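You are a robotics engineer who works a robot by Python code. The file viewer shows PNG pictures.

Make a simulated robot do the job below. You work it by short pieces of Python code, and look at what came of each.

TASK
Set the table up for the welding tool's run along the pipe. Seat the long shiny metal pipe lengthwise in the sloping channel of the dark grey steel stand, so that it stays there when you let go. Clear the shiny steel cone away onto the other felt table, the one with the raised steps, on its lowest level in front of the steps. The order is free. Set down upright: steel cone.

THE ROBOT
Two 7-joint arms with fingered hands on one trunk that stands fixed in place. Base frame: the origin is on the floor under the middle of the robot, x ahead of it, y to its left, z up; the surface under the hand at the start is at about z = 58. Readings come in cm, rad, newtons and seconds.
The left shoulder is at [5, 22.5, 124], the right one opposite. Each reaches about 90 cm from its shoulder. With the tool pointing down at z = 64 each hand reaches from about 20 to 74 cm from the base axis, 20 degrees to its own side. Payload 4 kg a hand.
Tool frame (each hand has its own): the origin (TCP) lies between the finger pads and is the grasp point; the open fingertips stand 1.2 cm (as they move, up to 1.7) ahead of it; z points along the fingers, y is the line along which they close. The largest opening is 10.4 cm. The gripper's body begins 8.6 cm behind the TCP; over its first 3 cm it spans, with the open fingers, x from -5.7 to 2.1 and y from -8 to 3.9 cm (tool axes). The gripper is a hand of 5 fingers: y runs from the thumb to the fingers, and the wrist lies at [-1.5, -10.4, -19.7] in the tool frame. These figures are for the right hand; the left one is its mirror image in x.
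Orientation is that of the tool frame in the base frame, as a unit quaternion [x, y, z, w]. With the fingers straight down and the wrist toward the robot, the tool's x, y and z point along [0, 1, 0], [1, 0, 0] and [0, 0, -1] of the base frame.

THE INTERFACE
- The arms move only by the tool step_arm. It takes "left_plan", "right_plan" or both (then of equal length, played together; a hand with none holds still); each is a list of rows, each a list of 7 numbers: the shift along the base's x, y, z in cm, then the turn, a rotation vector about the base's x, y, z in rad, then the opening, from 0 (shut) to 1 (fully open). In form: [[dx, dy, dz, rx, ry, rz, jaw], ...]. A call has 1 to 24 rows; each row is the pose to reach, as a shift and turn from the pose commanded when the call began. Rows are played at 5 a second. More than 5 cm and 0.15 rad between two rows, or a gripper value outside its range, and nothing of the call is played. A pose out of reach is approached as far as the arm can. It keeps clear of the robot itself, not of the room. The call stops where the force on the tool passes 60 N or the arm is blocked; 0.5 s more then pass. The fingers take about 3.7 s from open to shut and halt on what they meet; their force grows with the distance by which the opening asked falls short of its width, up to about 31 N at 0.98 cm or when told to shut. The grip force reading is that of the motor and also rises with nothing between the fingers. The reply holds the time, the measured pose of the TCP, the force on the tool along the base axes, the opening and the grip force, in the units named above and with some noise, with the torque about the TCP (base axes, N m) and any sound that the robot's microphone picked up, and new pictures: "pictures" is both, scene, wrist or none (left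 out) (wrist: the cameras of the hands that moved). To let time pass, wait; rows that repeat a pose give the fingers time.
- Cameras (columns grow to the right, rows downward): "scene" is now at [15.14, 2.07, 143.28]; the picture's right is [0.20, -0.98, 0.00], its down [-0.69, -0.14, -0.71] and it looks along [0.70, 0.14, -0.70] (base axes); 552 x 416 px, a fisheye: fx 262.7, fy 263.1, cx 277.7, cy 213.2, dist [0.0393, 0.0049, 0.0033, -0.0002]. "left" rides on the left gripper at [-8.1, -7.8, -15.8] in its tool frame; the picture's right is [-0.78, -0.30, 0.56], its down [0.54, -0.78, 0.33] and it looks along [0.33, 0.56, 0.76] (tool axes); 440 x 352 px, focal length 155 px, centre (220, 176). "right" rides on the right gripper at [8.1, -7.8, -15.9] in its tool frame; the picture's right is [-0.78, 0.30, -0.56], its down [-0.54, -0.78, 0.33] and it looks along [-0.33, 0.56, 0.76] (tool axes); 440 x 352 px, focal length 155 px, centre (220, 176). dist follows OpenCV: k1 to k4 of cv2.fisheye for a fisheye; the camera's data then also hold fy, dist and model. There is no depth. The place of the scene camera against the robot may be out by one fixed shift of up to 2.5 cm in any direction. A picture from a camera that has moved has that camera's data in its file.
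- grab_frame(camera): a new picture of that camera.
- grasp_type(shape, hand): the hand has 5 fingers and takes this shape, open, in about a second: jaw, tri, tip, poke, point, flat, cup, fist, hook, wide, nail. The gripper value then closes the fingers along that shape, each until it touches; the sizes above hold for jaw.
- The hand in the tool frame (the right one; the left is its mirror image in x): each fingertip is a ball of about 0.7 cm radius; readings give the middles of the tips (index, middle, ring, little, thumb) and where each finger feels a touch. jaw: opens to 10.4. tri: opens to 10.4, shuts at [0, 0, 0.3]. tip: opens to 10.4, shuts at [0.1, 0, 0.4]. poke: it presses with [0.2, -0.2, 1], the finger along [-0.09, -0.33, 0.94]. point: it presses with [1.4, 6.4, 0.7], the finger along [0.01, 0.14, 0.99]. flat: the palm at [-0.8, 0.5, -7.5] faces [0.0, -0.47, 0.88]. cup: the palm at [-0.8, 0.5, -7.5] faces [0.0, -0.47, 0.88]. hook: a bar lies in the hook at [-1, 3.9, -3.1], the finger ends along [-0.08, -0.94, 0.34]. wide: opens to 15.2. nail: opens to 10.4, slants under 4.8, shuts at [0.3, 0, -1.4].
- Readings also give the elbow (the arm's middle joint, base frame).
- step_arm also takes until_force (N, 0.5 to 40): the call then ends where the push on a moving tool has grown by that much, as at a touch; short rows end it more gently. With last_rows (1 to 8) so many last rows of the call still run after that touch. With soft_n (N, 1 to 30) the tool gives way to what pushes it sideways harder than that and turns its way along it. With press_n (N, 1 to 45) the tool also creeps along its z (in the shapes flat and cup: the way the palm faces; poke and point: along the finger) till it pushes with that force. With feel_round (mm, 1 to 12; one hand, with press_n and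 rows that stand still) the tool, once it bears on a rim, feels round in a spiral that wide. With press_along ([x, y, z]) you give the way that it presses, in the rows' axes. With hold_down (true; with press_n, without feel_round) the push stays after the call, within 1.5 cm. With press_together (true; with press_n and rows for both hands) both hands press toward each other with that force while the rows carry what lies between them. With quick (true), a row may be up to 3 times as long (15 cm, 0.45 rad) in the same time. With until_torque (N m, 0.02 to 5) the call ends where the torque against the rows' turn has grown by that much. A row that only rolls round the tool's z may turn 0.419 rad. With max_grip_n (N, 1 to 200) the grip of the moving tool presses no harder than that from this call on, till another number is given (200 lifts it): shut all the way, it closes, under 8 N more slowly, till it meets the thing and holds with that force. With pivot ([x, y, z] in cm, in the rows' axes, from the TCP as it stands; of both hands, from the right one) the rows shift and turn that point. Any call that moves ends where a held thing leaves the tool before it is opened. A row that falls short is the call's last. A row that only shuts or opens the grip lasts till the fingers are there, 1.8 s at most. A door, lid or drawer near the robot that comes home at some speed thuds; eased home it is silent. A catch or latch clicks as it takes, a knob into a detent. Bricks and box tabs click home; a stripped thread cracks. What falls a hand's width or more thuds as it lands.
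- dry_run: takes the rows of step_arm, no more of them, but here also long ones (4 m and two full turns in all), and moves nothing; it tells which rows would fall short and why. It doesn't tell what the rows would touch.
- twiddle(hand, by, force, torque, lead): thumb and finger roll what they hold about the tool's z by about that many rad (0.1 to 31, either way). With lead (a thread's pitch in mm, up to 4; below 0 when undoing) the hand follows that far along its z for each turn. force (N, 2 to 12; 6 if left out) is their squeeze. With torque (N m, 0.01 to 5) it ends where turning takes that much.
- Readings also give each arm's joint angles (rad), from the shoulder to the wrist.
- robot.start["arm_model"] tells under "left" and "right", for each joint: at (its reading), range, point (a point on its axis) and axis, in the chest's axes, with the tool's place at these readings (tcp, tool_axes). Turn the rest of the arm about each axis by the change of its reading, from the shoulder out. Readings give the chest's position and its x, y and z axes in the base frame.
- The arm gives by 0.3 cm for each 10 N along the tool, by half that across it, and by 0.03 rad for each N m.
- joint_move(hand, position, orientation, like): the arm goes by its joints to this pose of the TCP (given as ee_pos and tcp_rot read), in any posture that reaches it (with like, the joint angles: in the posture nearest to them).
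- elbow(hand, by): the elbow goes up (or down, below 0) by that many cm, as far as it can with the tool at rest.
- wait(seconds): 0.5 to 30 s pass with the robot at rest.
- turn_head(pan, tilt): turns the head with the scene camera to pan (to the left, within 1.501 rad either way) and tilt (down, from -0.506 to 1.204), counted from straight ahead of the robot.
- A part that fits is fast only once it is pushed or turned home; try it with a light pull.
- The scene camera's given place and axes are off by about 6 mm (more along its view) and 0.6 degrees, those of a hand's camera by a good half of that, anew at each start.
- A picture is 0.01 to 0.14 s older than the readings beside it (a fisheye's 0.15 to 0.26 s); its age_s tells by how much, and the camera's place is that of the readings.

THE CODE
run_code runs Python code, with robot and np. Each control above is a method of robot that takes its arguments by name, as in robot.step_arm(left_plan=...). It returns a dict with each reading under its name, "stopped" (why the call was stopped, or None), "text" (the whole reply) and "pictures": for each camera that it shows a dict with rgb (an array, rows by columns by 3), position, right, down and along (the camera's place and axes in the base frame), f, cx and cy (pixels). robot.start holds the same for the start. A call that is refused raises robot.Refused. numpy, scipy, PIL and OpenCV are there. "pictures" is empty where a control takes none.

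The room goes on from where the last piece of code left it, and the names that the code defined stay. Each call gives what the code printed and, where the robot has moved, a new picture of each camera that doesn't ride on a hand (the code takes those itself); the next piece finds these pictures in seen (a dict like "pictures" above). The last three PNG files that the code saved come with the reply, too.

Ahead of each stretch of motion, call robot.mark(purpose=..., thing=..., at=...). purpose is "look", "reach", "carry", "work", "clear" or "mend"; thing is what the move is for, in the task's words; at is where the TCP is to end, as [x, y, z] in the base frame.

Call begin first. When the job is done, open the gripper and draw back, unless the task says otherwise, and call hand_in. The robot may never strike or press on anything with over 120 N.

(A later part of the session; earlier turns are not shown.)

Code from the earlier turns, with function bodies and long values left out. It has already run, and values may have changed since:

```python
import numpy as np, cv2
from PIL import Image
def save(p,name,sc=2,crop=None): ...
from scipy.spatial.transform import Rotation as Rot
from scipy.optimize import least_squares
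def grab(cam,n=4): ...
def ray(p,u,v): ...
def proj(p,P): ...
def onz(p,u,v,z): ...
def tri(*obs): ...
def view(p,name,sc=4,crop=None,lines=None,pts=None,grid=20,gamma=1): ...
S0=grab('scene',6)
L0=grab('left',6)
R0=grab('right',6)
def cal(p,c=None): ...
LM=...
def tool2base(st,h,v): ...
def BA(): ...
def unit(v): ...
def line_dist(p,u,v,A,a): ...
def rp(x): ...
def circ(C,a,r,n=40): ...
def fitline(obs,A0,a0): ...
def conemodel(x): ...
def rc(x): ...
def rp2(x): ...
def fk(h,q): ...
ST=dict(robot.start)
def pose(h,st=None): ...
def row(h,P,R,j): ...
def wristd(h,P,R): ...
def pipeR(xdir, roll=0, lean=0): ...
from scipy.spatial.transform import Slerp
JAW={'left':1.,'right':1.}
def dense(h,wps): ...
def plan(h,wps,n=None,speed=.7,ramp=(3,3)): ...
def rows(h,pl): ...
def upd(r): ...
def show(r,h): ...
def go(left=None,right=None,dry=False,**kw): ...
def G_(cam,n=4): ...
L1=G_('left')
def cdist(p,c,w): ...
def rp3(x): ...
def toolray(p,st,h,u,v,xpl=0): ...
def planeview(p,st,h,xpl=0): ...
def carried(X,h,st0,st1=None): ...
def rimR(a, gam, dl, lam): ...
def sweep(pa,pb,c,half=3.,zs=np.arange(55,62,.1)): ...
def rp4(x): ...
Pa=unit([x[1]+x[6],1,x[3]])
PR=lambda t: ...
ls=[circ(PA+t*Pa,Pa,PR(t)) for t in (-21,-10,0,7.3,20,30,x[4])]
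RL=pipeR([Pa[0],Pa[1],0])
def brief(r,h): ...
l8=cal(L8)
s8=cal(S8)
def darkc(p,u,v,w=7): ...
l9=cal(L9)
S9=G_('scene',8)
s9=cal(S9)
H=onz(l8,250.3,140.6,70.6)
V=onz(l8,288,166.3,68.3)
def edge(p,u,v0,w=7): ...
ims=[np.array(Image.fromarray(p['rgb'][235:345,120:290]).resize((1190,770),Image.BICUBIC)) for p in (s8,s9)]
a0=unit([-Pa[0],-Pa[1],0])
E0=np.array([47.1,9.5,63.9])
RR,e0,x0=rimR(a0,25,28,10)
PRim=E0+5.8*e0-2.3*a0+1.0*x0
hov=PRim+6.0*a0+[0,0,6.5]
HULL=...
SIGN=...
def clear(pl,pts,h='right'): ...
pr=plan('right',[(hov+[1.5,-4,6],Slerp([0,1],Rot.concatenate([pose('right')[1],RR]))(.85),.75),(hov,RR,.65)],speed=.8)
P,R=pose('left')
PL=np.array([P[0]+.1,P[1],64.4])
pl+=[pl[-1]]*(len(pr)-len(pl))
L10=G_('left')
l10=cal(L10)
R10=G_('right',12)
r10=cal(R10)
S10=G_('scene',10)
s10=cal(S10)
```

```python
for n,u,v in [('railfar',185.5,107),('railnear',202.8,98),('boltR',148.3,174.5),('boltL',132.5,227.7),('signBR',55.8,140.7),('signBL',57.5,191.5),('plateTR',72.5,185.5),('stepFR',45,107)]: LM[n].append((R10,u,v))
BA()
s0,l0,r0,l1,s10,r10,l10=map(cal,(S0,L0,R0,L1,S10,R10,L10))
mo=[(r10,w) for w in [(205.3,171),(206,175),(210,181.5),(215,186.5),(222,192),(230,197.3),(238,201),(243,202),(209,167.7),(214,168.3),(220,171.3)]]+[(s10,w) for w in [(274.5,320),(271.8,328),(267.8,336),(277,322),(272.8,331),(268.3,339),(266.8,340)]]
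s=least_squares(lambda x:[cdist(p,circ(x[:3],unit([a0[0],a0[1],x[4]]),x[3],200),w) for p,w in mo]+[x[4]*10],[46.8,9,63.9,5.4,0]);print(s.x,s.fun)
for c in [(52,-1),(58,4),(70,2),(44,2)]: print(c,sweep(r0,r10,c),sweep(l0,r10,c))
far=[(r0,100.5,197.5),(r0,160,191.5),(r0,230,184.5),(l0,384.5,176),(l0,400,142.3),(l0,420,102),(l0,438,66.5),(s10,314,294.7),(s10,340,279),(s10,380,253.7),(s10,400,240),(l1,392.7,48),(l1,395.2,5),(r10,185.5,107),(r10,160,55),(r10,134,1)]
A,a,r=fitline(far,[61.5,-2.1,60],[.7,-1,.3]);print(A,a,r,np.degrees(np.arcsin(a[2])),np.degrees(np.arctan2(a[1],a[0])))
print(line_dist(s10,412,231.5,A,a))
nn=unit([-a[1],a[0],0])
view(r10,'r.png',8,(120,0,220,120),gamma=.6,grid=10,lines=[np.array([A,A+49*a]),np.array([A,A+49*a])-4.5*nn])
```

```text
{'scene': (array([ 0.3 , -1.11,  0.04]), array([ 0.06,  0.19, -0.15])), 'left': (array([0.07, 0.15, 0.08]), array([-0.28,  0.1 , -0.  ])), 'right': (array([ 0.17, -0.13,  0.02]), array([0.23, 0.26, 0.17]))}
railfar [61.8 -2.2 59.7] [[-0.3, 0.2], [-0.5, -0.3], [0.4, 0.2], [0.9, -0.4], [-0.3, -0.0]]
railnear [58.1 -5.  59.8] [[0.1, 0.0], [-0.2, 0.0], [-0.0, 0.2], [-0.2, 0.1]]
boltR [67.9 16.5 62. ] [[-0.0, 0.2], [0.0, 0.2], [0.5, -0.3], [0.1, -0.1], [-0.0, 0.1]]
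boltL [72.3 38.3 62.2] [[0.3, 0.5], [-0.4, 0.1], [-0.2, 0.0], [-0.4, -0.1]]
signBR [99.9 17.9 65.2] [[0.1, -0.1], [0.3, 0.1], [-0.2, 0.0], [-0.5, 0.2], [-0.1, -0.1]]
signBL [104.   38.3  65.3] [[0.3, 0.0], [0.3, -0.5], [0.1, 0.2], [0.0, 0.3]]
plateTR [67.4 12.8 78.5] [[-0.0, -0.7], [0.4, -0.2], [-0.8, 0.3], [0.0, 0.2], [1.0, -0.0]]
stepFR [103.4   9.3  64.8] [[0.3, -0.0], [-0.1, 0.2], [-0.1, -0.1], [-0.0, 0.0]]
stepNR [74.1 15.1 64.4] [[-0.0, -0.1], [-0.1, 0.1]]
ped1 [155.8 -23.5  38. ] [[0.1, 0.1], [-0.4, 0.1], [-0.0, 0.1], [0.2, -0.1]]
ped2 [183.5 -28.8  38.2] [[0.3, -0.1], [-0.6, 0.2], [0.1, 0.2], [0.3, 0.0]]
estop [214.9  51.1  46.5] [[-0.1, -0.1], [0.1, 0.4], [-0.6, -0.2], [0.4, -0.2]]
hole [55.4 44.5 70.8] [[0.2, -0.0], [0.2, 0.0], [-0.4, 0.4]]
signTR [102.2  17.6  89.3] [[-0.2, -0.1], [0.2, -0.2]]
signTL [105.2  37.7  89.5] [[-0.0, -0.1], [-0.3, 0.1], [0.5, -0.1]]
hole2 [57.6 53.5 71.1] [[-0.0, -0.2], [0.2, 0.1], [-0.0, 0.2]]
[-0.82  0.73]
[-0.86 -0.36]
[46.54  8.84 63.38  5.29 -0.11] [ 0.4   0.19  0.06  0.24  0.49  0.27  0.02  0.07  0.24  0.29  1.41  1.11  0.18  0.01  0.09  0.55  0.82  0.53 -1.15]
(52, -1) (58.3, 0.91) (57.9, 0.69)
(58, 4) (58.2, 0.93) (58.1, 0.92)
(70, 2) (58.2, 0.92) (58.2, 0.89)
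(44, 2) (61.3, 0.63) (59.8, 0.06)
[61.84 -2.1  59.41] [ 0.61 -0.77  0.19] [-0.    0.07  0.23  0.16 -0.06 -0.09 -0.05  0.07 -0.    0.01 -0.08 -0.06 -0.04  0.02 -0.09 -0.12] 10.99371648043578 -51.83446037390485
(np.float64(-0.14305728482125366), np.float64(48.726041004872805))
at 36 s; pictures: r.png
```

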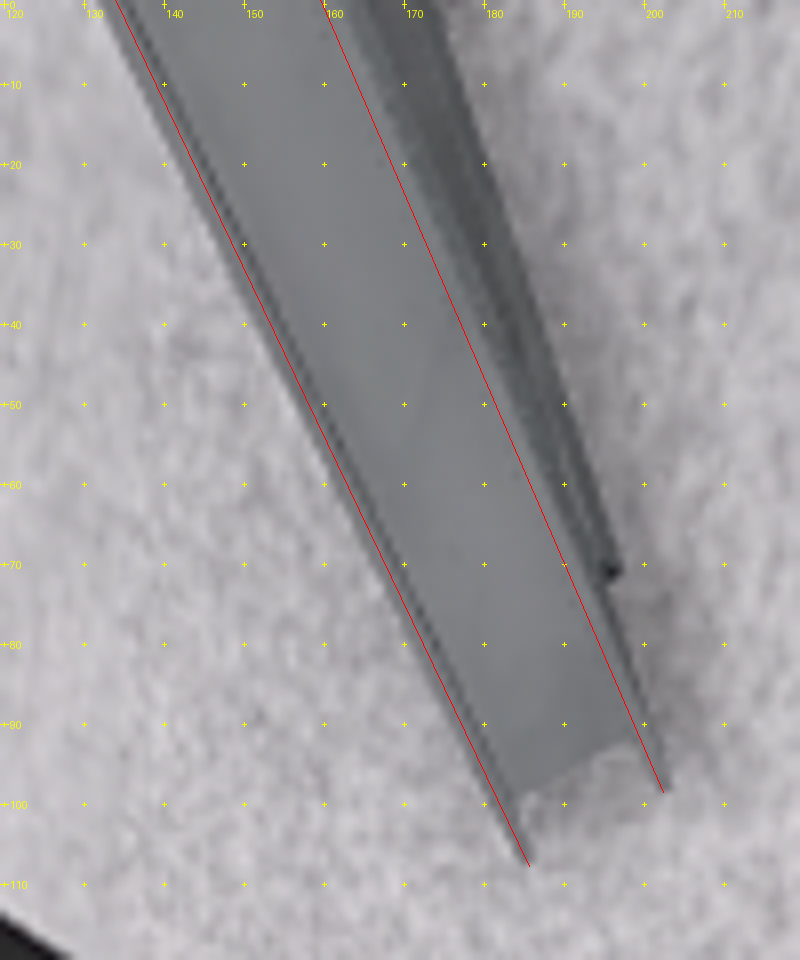

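```python
E0=np.array([46.55,8.85,63.6])
PRim=E0+5.5*e0-2.6*a0+1.0*x0
robot.mark(purpose='reach',thing='long shiny metal pipe',at=PRim.tolist())
pr=plan('right',[(PRim+4*a0+[0,0,1.8],RR,.6),(PRim+2.9*a0,RR,.55)],speed=.35,ramp=(2,2))
print(clear(pr,SIGN))
if go(right=pr+[(PRim,RR,.55)],dry=True):
    go(right=pr)
    r=go(right=plan('right',[(PRim,RR,.55)],n=9,ramp=(0,1)),until_force=3)
R11=G_('right',8);r11=cal(R11)
view(r11,'r.png',3,lines=[circ(E0,a0,5.3)],gamma=.5)
print((pose('right')[0]-E0)@a0)
```

```text
[6.4 5.8 5.1 4.9 5.3 5.1 5.1]
8 every row is in reach
t 37.7 stopped None
right_ee_pos: [44.9, 9.08, 68.97]
right_tcp_rot: [0.821, -0.068, 0.292, -0.486]
right_wrist_force: [0.0, 0.2, 0.6]
right_ft_torque: [-0.02, -0.01, -0.01]
right_grip_width: 5.64
right_finger_force: 0.0
right_shape: jaw
right_fingertips: [[0.66, 3.58, 0.33], [-1.06, 3.66, 0.38], [-2.69, 3.56, 0.05], [-4.15, 3.5, -0.97], [-0.03, -3.57, 0.29]]
right_joint angles: [-0.012, -0.005, -0.703, 1.491, -0.183, -0.843, 2.681]
right_elbow: [6.01, -21.18, 89.0]
right joints allow a turn about the tool's z of: [1.571, -0.873]
t 40.0 stopped None
right_ee_pos: [45.76, 11.64, 69.08]
right_tcp_rot: [0.822, -0.068, 0.297, -0.481]
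right_wrist_force: [0.5, -0.8, -0.8]
right_ft_torque: [-0.01, 0.02, -0.02]
right_grip_width: 5.7
right_finger_force: 0.0
right_shape: jaw
right_fingertips: [[0.66, 3.58, 0.33], [-1.06, 3.66, 0.38], [-2.69, 3.56, 0.05], [-4.2, 3.75, -1.12], [-0.03, -3.57, 0.29]]
right_joint angles: [0.072, -0.019, -0.799, 1.417, -0.22, -0.86, 2.808]
right_elbow: [9.13, -20.2, 89.28]
right joints allow a turn about the tool's z of: [1.396, -0.873]
-2.4966780868072713
at 40 s; pictures: scene, r.png
```

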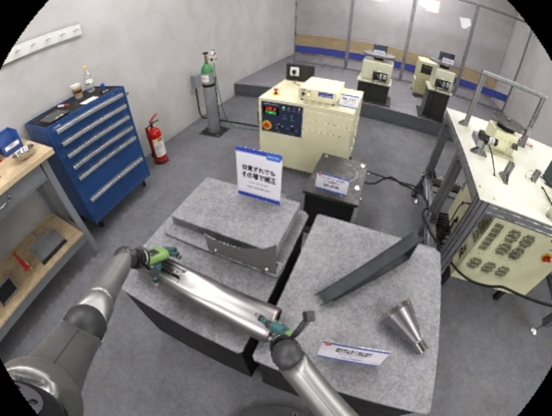

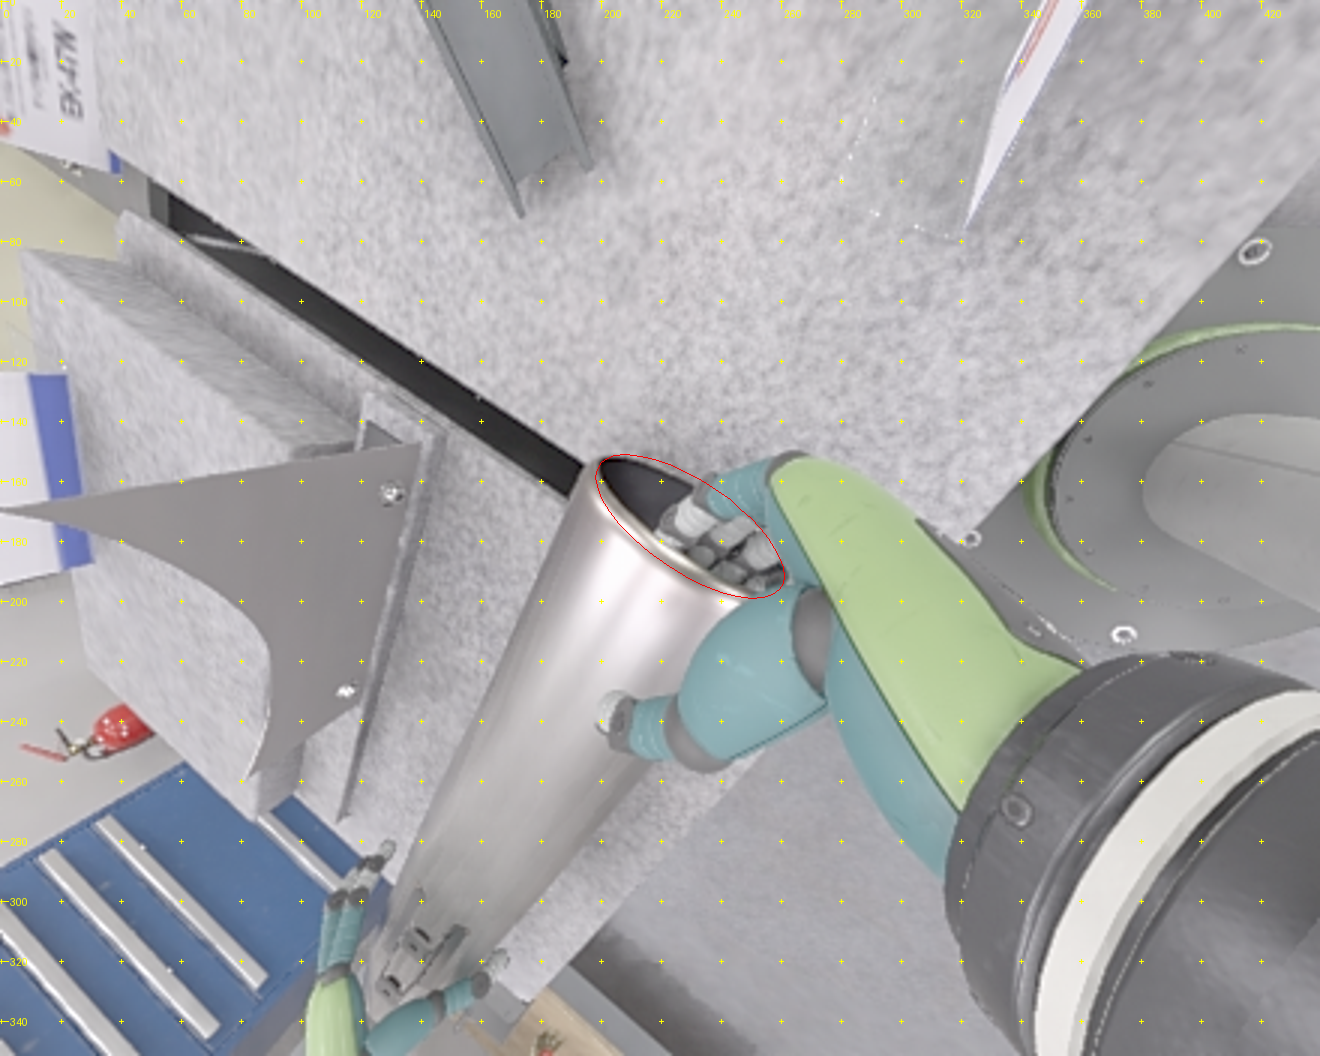

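```python
Pq=PRim-.3*a0
r=go(right=[(Pq,RR,.45),(Pq,RR,.35),(Pq,RR,0),(Pq,RR,0),(Pq,RR,0)])
R12=G_('right',4);r12=cal(R12)
view(r12,'r.png',6,(150,120,330,270),lines=[circ(E0,a0,5.3)],gamma=.6)
def inpipe(v,h='right'):
    d=tool2base(ST,h,v)-E0;return np.array([d@a0,d@e0,d@x0])
for v in ST['right_fingertips']: print('tip',inpipe(v))
for v in ST.get('right_touch',[]): 
    if v: print('touch',inpipe(v))
```

```text
t 44.6 stopped None
right_ee_pos: [45.9, 11.96, 68.95]
right_tcp_rot: [0.821, -0.071, 0.291, -0.485]
right_wrist_force: [-0.1, -2.8, 0.1]
right_mean force: [0.43, -1.51, -2.89]
right_ft_torque: [0.11, -0.05, 0.13]
right_grip_width: 1.77
right_finger_force: 31.3
right_shape: jaw
right_fingertips: [[0.51, 2.63, 0.39], [-1.11, 2.04, 0.27], [-2.67, 2.06, -0.05], [-4.2, 3.49, -1.16], [0.34, 1.27, -0.49]]
right_touch: [[0.71, 2.25, 0.13], [-1.03, 1.7, 0.07], [-2.81, 1.55, -0.2], [-4.52, 3.19, -2.02], [-0.24, 1.29, 0.29]]
right_joint angles: [0.079, -0.028, -0.796, 1.4, -0.202, -0.852, 2.805]
right_elbow: [9.52, -20.04, 89.37]
right joints allow a turn about the tool's z of: [1.396, -0.873]
tip [-1.88  2.94  1.3 ]
tip [-2.34  3.53 -0.26]
tip [-2.32  3.67 -1.85]
tip [-0.97  2.94 -3.65]
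tip [-1.77  4.55  1.12]
touch [-1.8   3.4   1.49]
touch [-2.3   3.92 -0.18]
touch [-2.45  4.19 -1.96]
touch [-0.42  3.61 -4.07]
touch [-2.54  4.18  0.67]
at 45 s; pictures: scene, r.png
```

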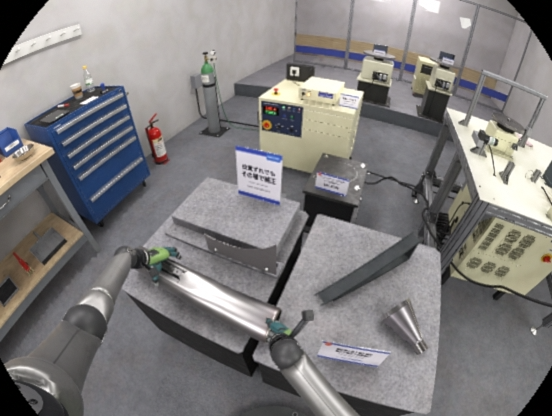

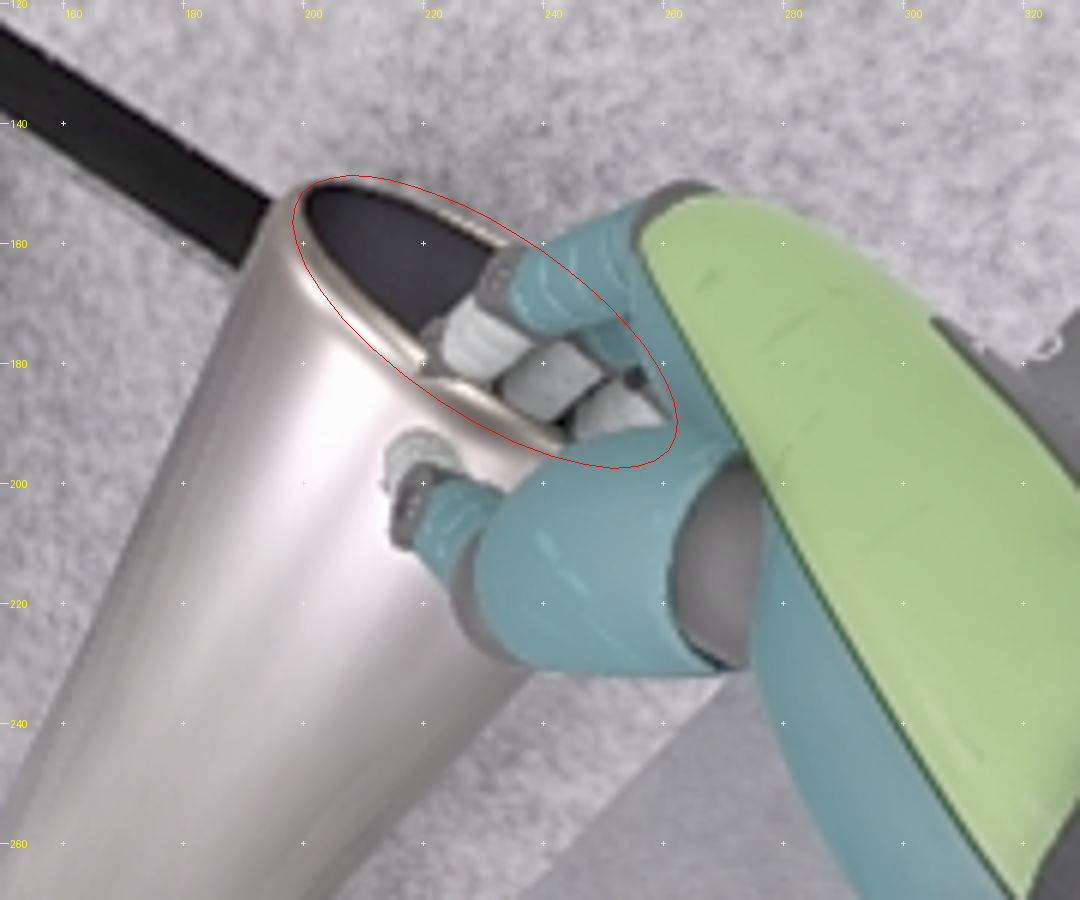

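```python
ST12=dict(ST)
robot.mark(purpose='carry',thing='long shiny metal pipe',at=[64,-10,70.5])
r=upd(robot.step_arm(right_plan=[[0,0,z,0,0,0,0] for z in (.2,.5,.9,1.3,1.6,1.8,1.8,1.8)]));show(r,'right')
R13=G_('right',4);r13=cal(R13);L13=G_('left',3);l13=cal(L13)
view(r13,'r.png',6,(150,120,330,270),lines=[carried(circ(E0,a0,5.3),'right',ST12)],gamma=.6)
view(l13,'l.png',2.5,lines=ls,gamma=.8);brief(r,'left')
```

```text
t 46.7 stopped None
right_ee_pos: [46.12, 12.03, 70.85]
right_tcp_rot: [0.822, -0.072, 0.292, -0.484]
right_wrist_force: [0.4, -1.2, -10.2]
right_mean force: [0.83, -0.3, -11.15]
right_ft_torque: [0.15, 0.04, 0.0]
right_grip_width: 1.59
right_finger_force: 30.3
right_shape: jaw
right_fingertips: [[0.51, 2.63, 0.39], [-1.11, 2.04, 0.27], [-2.62, 1.86, 0.1], [-4.22, 2.85, -1.22], [0.34, 1.32, -0.59]]
right_touch: [[0.64, 2.37, 0.3], [-0.88, 1.58, 0.11], [-2.64, 1.44, -0.31], [-4.52, 2.73, -1.99], [-0.08, 1.5, 0.23]]
right_joint angles: [0.073, -0.026, -0.791, 1.463, -0.194, -0.913, 2.782]
right_elbow: [9.02, -20.01, 88.92]
right joints allow a turn about the tool's z of: [1.222, -1.047]
46.7 None [56.9, 51.67, 64.82] F [-2.8, 1.6, 1.5] [-2.53, 1.41, 1.96] T [-0.03, 0.01, -0.07] w 12.32 0.0 [None, None, None, None, [-0.26, -5.15, -3.39]]
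at 47 s; pictures: scene, r.png, l.png
```

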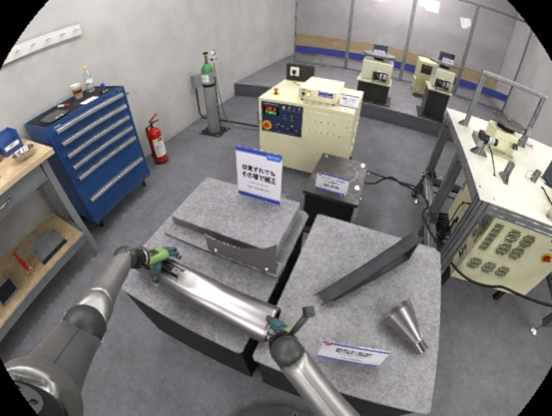

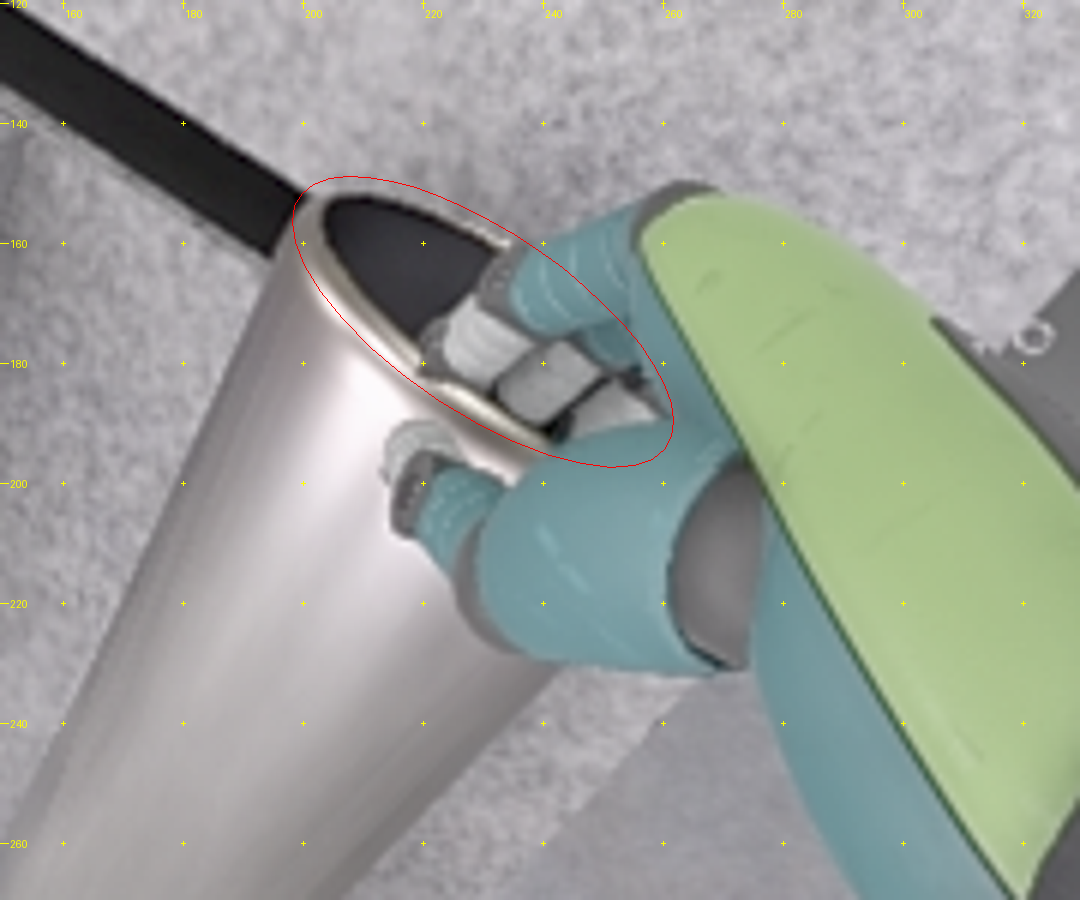

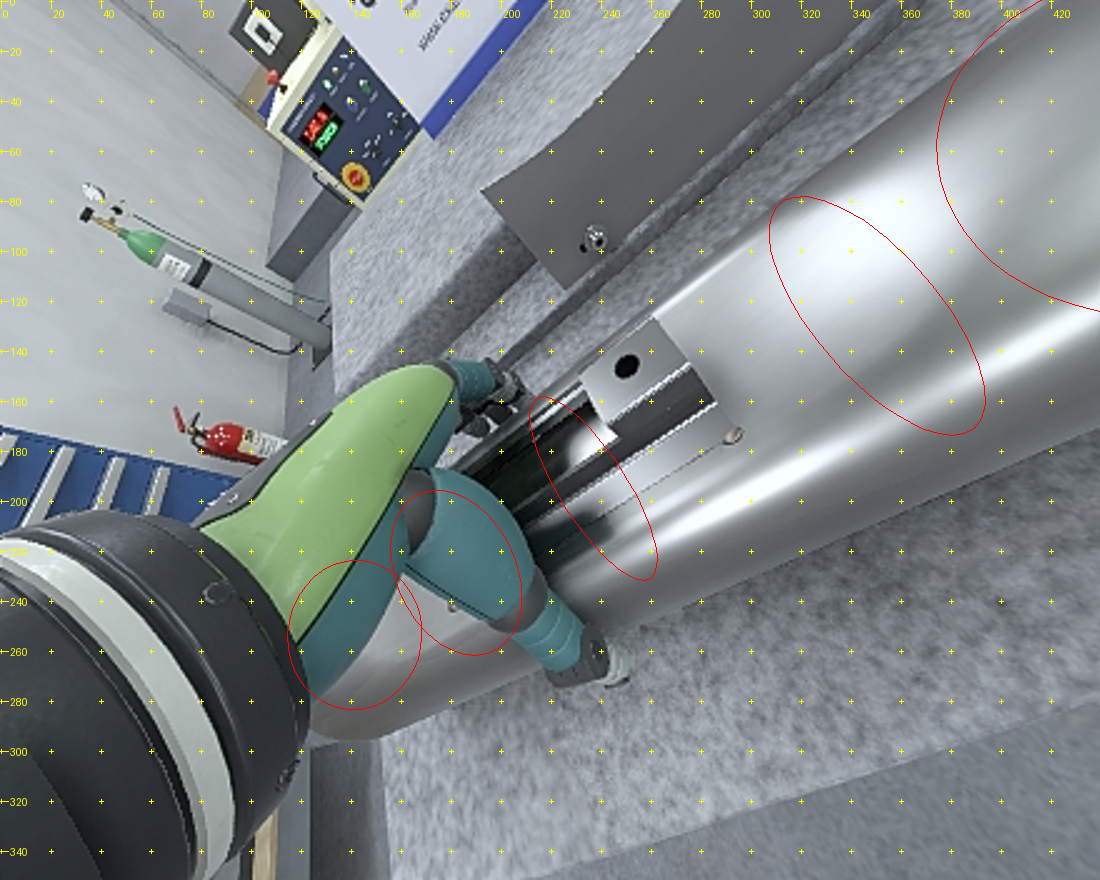

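```python
d=RL.apply([0,-.5,-.2])
r=upd(robot.step_arm(left_plan=[[*d,0,0,0,.78]]+[[*d,0,0,0,0]]*4));JAW['left']=0;JAW['right']=0
show(r,'left');brief(r,'right')
L14=G_('left',3);l14=cal(L14);R14=G_('right',4);r14=cal(R14);S14=G_('scene',6);s14=cal(S14)
view(l14,'l.png',2.5,lines=ls,gamma=.8)
view(s14,'s.png',6,(110,220,330,365),lines=ls,gamma=.8)
view(r14,'r.png',5,(90,130,290,352),lines=ls,gamma=.8)
```

```text
t 49.2 stopped None
left_ee_pos: [56.17, 51.83, 65.01]
left_tcp_rot: [0.791, 0.611, -0.002, -0.007]
left_wrist_force: [-7.5, 1.7, 3.0]
left_mean force: [-8.1, 1.46, 4.29]
left_ft_torque: [0.03, 0.2, -0.01]
left_grip_width: 9.6
left_finger_force: 21.5
left_shape: wide
left_fingertips: [[-0.58, 5.83, 0.09], [1.11, 5.8, 0.27], [2.68, 5.88, 0.0], [4.31, 5.73, -1.91], [-0.14, -5.78, 0.11]]
left_touch: [[-0.76, 5.1, -1.68], [1.11, 5.35, 0.17], -, -, [-0.11, -5.22, -0.4]]
left_joint angles: [0.494, 0.627, -0.26, 0.59, 1.344, -0.716, -1.047]
left_elbow: [20.07, 42.48, 99.54]
left joints allow a turn about the tool's z of: [0.175, -0.175]
49.2 None [46.14, 12.01, 70.87] F [0.9, -2.9, -9.9] [1.83, -1.72, -11.3] T [0.21, 0.0, -0.04] w 1.47 30.9 [[0.71, 2.29, 0.27], [-1.01, 1.61, 0.07], [-2.55, 1.44, -0.2], [-4.51, 2.59, -1.96], [-0.05, 1.5, 0.32]]
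at 49 s; pictures: scene, l.png, s.png, r.png
```

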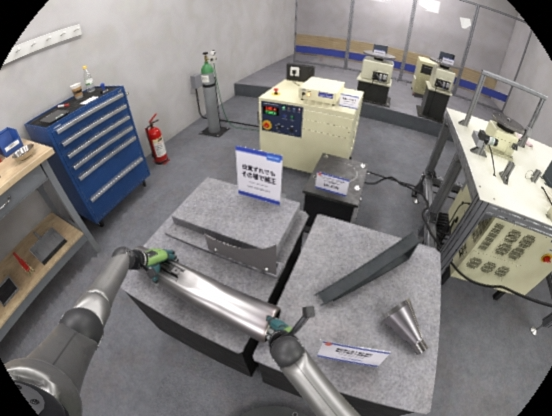

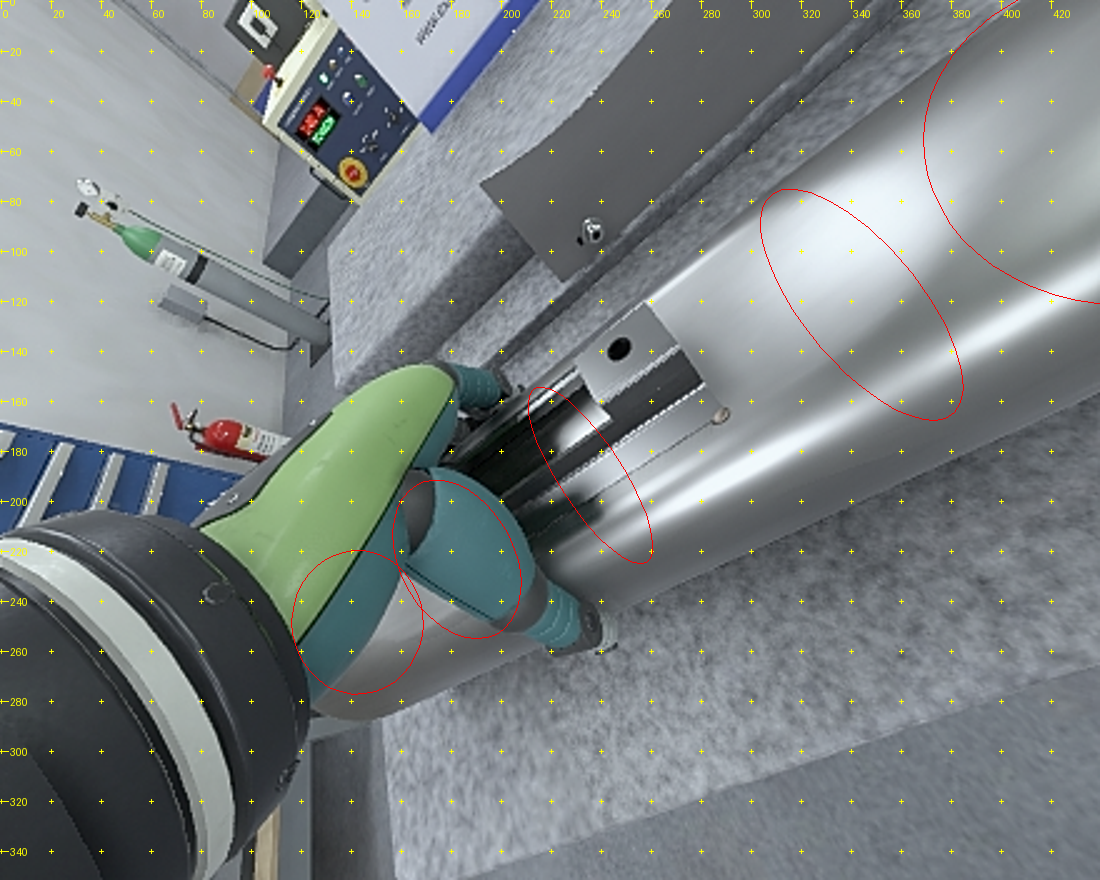

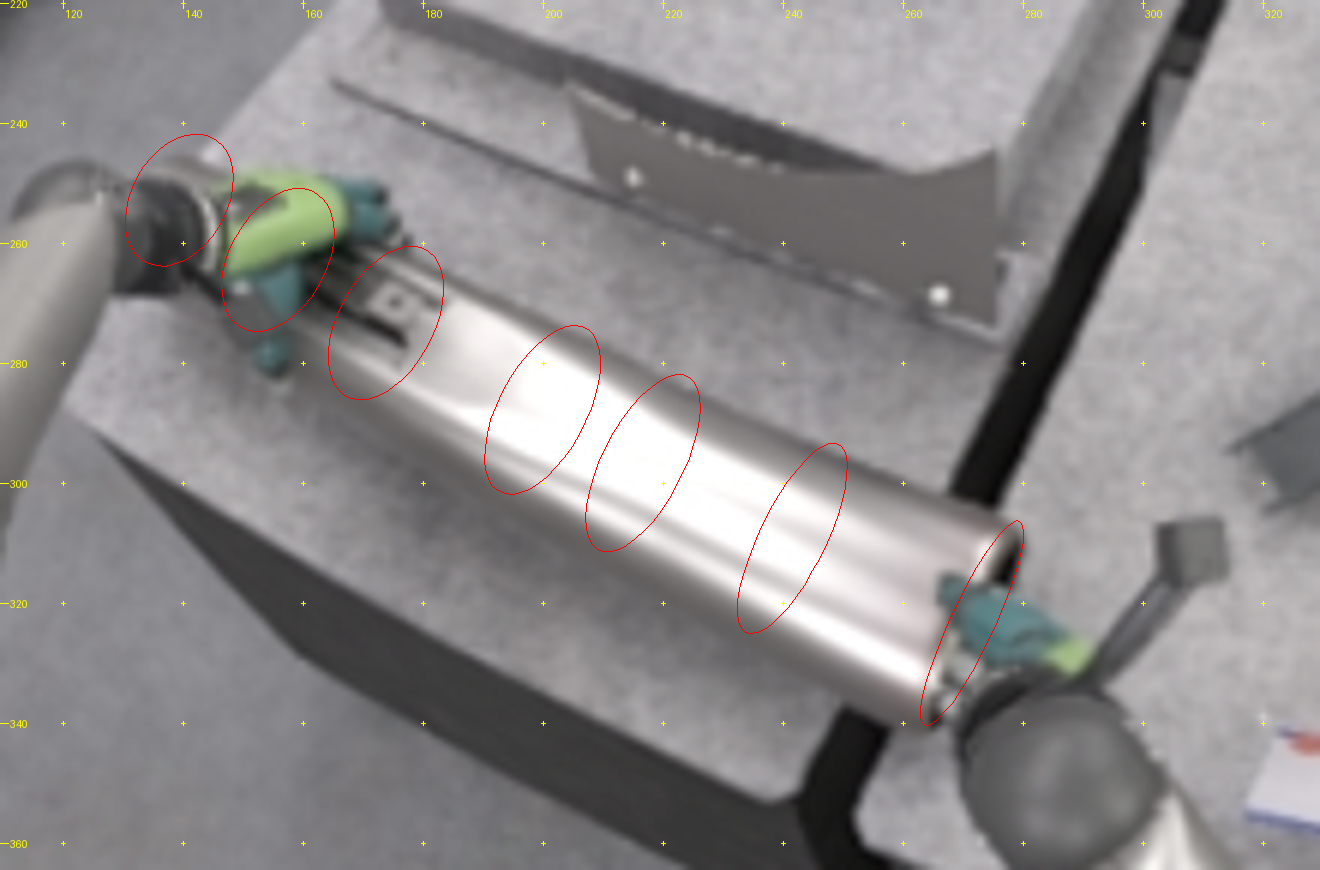

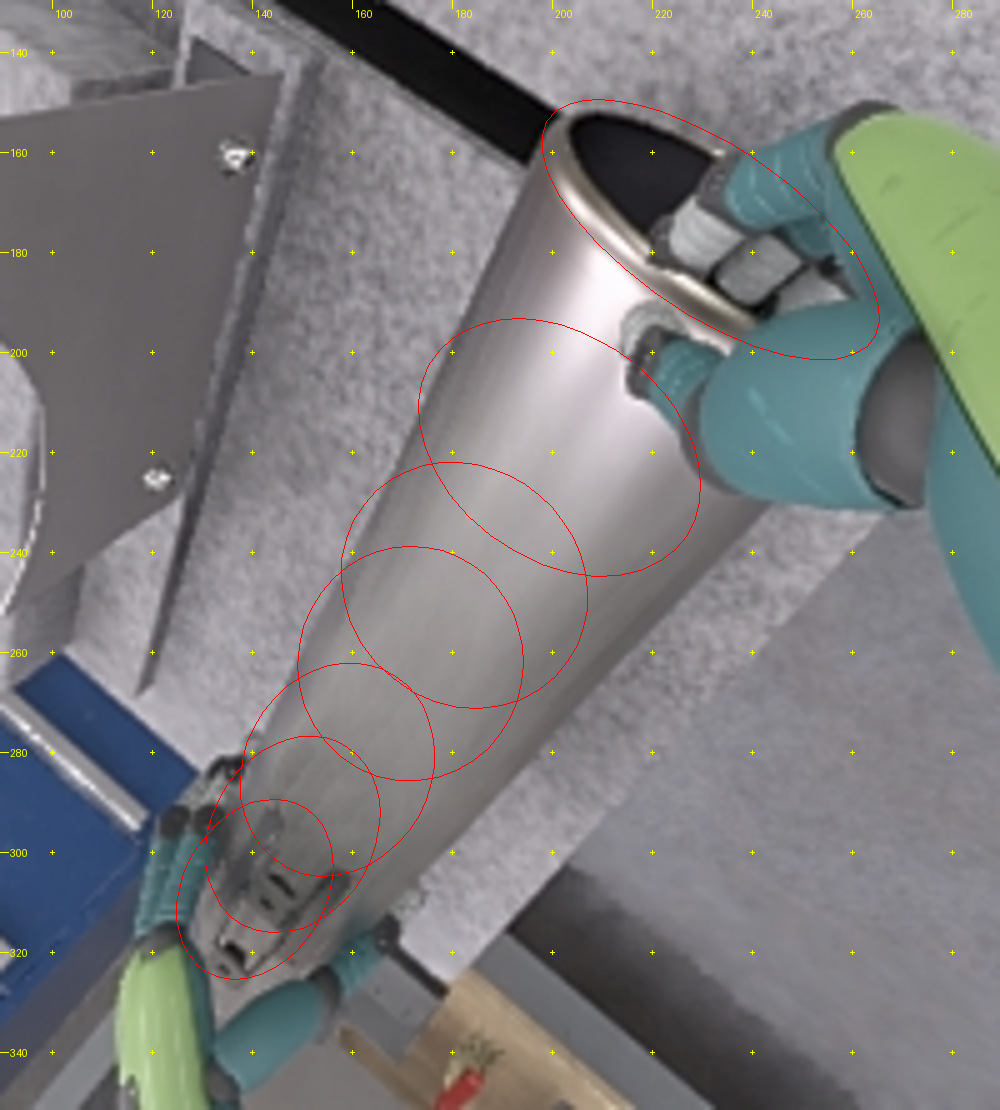

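```python
SA=np.array([59.95,-3.6,59.65]);az=np.radians(-51.7);el=np.radians(10.5)
Sa=np.array([np.cos(az)*np.cos(el),np.sin(az)*np.cos(el),np.sin(el)]);Sh=unit([Sa[0],Sa[1],0]);Sn=unit([-Sa[1],Sa[0],0]);Su=np.cross(Sa,Sn)
e1=onz(s14,278.5,307,64.7);e2=onz(s14,264,341.3,64.7);print(e1,e2,(e1+e2)/2,np.linalg.norm(e1-e2))
Eb=np.array([46.15,9.2,64.7]);Gl=np.array([56.2,51.8,64.7])
def frame(E,G):
    a_=unit(E-G);n_=unit([-a_[1],a_[0],0]);return Rot.from_matrix(np.stack([a_,n_,np.cross(a_,n_)],1))
def two(E_0,G_0,path,jl=0,jr=0):
    # path: (big end centre, azimuth, height of left grip point, extra left shift)
    D=np.linalg.norm(E_0-G_0);F0=frame(E_0,G_0);Lr=[];Rr=[]
    for E,azm,zl,ex in path:
        hz=np.sqrt(D*D-(E[2]-zl)**2);G=np.array([E[0]-hz*np.cos(azm),E[1]-hz*np.sin(azm),zl]);Q=frame(E,G)*F0.inv()
        for h,out,j,e in(('left',Lr,jl,ex),('right',Rr,jr,0)):
            P=pose(h)[0];out.append([*map(float,E+Q.apply(P-E_0)-P+e),*map(float,Q.as_rotvec()),j])
    return dict(left_plan=Lr,right_plan=Rr)
az0=np.arctan2(*(Eb-Gl)[[1,0]]);print(np.degrees(az0))
for tt in (9,11,13):
    Et=SA+tt*Sa;Et[2]=68.7
    path=[(Eb+[0,0,4],az0,66.3,0)]+[(Eb+[0,0,4]+(Et-Eb-[0,0,4])*k,az0+(az-az0)*k,66.3-1.2*k,0) for k in np.linspace(.1,1,10)]+[(Et-[0,0,2.6],az,64.3,0)]
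    pp=two(Eb,Gl,path);pp['left_plan'].append(pp['left_plan'][-1]);w=list(pp['right_plan'][-1]);w[:3]=(np.array(w[:3])+2.5*Sh-[0,0,.5]).tolist();pp['right_plan'].append(w)
    print(tt,robot.dry_run(**pp)['text'].split('\n')[0])
```

```text
[52.43  8.71 64.7 ] [40.05 10.69 64.7 ] [46.24  9.7  64.7 ] 12.533763194117249
-103.27424976579212
9 every row is in reach
11 right hand would fall short: row 13 (row 13: the arm is stretched; short by 1.7 cm and 0.0 rad; no clear posture reaches the last pose from here; it does with the tool turned by [-0.105, -0.227, -0.454] rad about the base axes)
13 right hand would fall short: row 12, 13 (row 12: the arm is stretched; short by 0.8 cm and 0.017 rad; no clear posture reaches the last pose from here; it does with the tool turned by [-0.105, -0.227, -0.454] rad about the base axes)
at 49 s; pictures: scene
```

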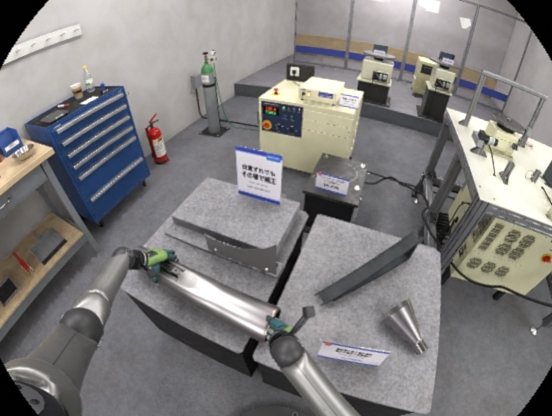

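```python
ST14=dict(ST)
ks=[.01,.03,.07,.13,.22,.34,.48,.63,.77,.89,.97,1]
path=[(Eb+[0,0,4*k],az0,64.7+1.7*k,np.array([-.2,0,.5])*k) for k in ks]
r=upd(robot.step_arm(**two(Eb,Gl,path)));brief(r,'left');brief(r,'right')
L15=G_('left',3);l15=cal(L15);R15=G_('right',3);r15=cal(R15)
print(darkc(l14,247,139,8),darkc(l15,247,140,9))
view(l15,'l.png',2.5,gamma=.8)
view(r15,'r.png',4,(90,130,290,352),gamma=.8)
```

```text
52.0 None [56.02, 51.54, 66.5] F [2.3, 4.8, -13.5] None T [-0.08, -0.16, -0.23] w 10.14 30.9 [[-0.59, 5.57, -0.9], [1.07, 5.59, 0.36], [2.79, 5.5, 0.12], [4.47, 4.45, -2.58], [-0.1, -4.77, -1.09]]
52.0 None [45.95, 12.08, 74.65] F [-1.7, -5.6, -5.9] None T [0.07, 0.12, -0.03] w 1.47 31.2 [[0.62, 2.26, 0.22], [-1.0, 1.51, 0.15], [-2.66, 1.32, -0.25], [-4.41, 2.51, -1.96], [-0.21, 1.37, 0.23]]
(np.float64(247.2534047778522), np.float64(139.27137753962938)) (np.float64(245.0749715232474), np.float64(138.54483794138966))
at 52 s; pictures: scene, l.png, r.png
```

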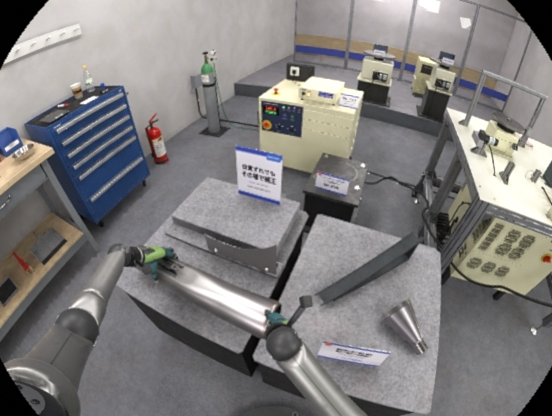

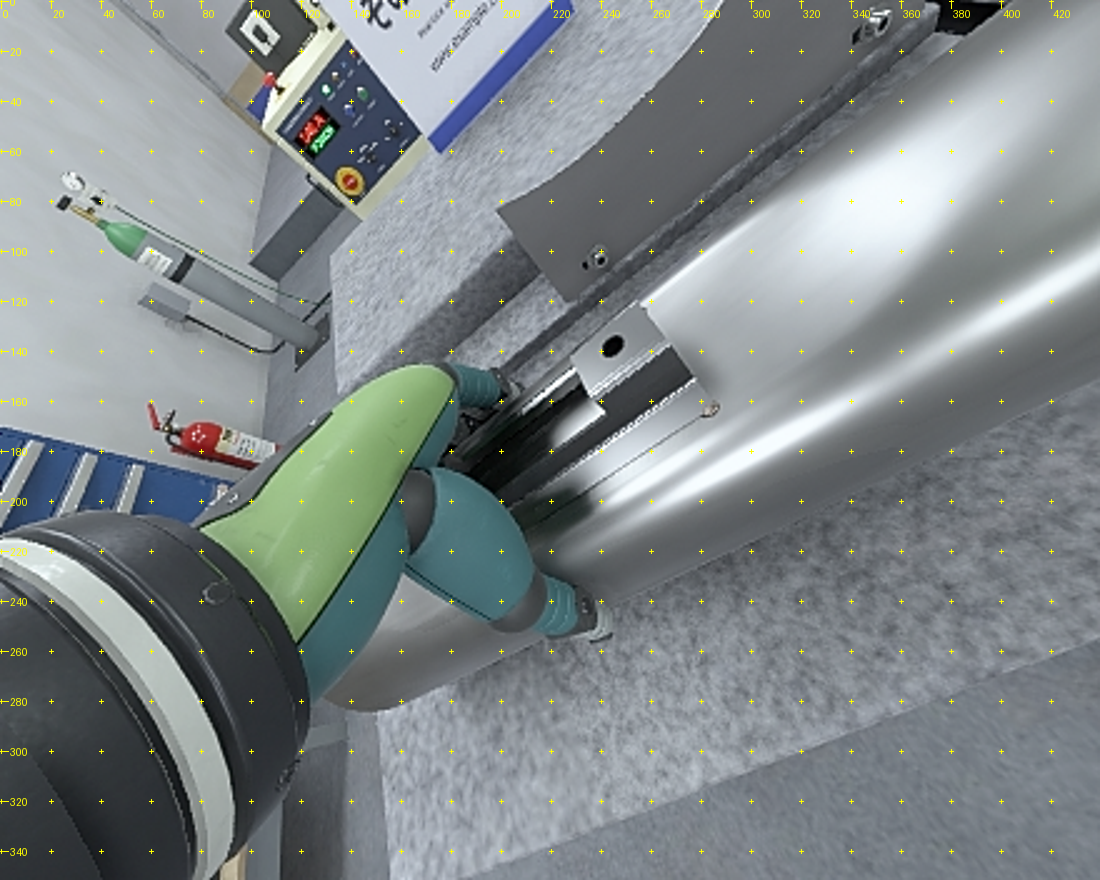

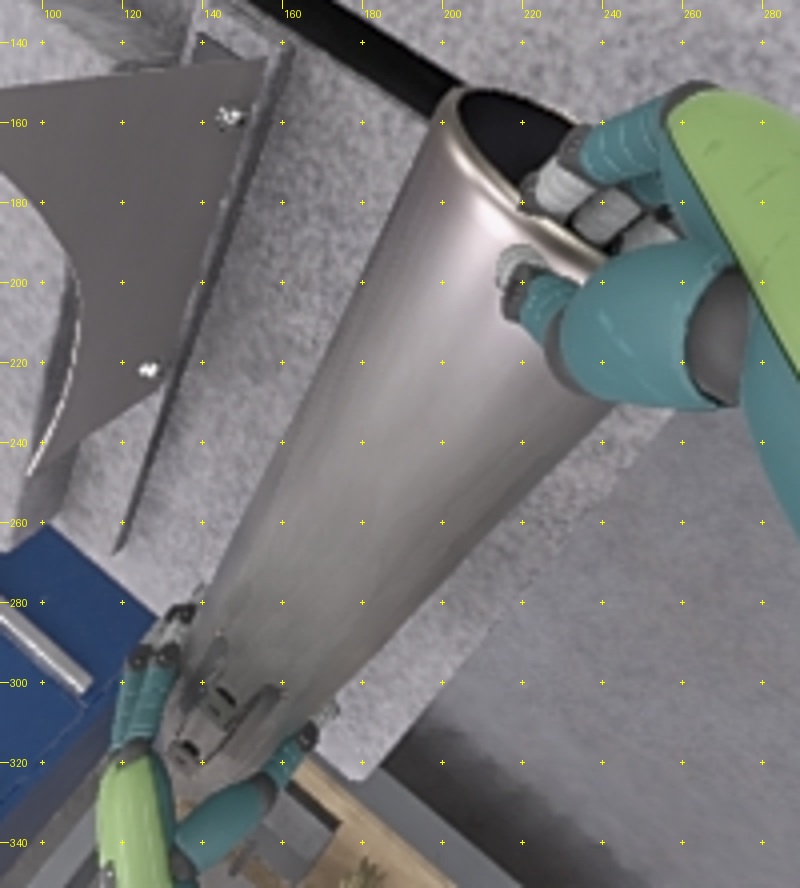

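```python
ST15=dict(ST)
Eb1=carried([46.2,9.3,64.7],'right',ST14);Gl1=tool2base(ST,'left',[0,.3,.4]);az1=np.arctan2(*(Eb1-Gl1)[[1,0]]);print(Eb1,Gl1,np.degrees(az1))
Et=SA+9.3*Sa;Et[2]=68.0
n=24;i=np.arange(n);w=np.minimum(1,np.minimum((i+1)/6,(n-i)/6));ks=np.cumsum(w)/w.sum()
path=[]
for k in ks:
    E=Eb1+(Et-Eb1)*k;E[2]=Eb1[2]+(Et[2]-Eb1[2])*k**4
    azm=az1+(az-az1)*k**1.15
    path.append((E,azm,Gl1[2]+np.interp(k,[0,.1,.55,1],[0,.3,.3,-.7]),-.1*min(1,5*k)*np.array([np.cos(azm),np.sin(azm),0])))
pp=two(Eb1,Gl1,path)
P,R=pose('right');print(clear([(P+w[:3],Rot.from_rotvec(w[3:6])*R) for w in pp['right_plan']],SIGN))
t=robot.dry_run(**pp)['text'].split('\n')[0];print(t)
if t.startswith('every'):
    robot.mark(purpose='carry',thing='long shiny metal pipe',at=(P+pp['right_plan'][-1][:3]-[0,0,2]).tolist())
    r=upd(robot.step_arm(**pp));brief(r,'left');brief(r,'right');print([l for l in r['text'].split('\n') if 'sound' in l or 'joint' in l])
L16=G_('left',3);l16=cal(L16);R16=G_('right',4);r16=cal(R16);S16=G_('scene',4);s16=cal(S16)
print(darkc(l16,247,140,9))
RAILS=[np.array([SA+sg*2.25*Sn+t*Sa for t in np.linspace(0,49,15)]) for sg in(-1,1)]
view(l16,'l.png',2.5,gamma=.8,lines=RAILS)
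view(r16,'r.png',3,gamma=.7,lines=RAILS)
view(s16,'s.png',4.5,(140,210,440,400),gamma=.8,lines=RAILS)
```

```text
[45.89  9.06 68.63] [56.3  51.44 66.1 ] -103.7971713817905
[10.5 10.3 10.   9.2  8.4  7.6  6.3  5.4  5.1  5.5  6.4  7.8  9.1 10.5 11.9 13.4 14.9 16.4 17.6 18.5 19.1 19.4 19.6 19.7]
every row is in reach
57.3 None [38.84, 23.86, 67.3] F [1.4, 6.1, 2.2] None T [0.06, 0.01, 0.02] w 9.14 31.1 [[-0.58, 5.01, 0.38], [1.08, 4.96, 0.52], [2.8, 4.79, 0.25], None, [0.06, -4.68, 0.42]]
57.3 None [63.3, -8.63, 74.14] F [-0.4, -0.9, -7.8] None T [0.34, -0.12, 0.12] w 1.39 31.3 [[0.78, 1.94, 0.2], [-0.98, 1.5, 0.15], [-2.75, 1.59, -0.16], [-4.53, 3.06, -1.79], [-0.25, 1.36, 0.1]]
['left_joint angles: [-0.278, 0.222, -0.281, 1.845, -0.44, -1.138, 1.147]', 'right_joint angles: [0.805, 0.243, -0.754, 0.632, 1.356, -1.075, 0.925]', "left joints allow a turn about the tool's z of: [1.571, -0.873]", "right joints allow a turn about the tool's z of: [0.349, -0.873]"]
(np.float64(247.37825475017593), np.float64(142.66748768472905))
at 57 s; pictures: scene, l.png, r.png, s.png
```

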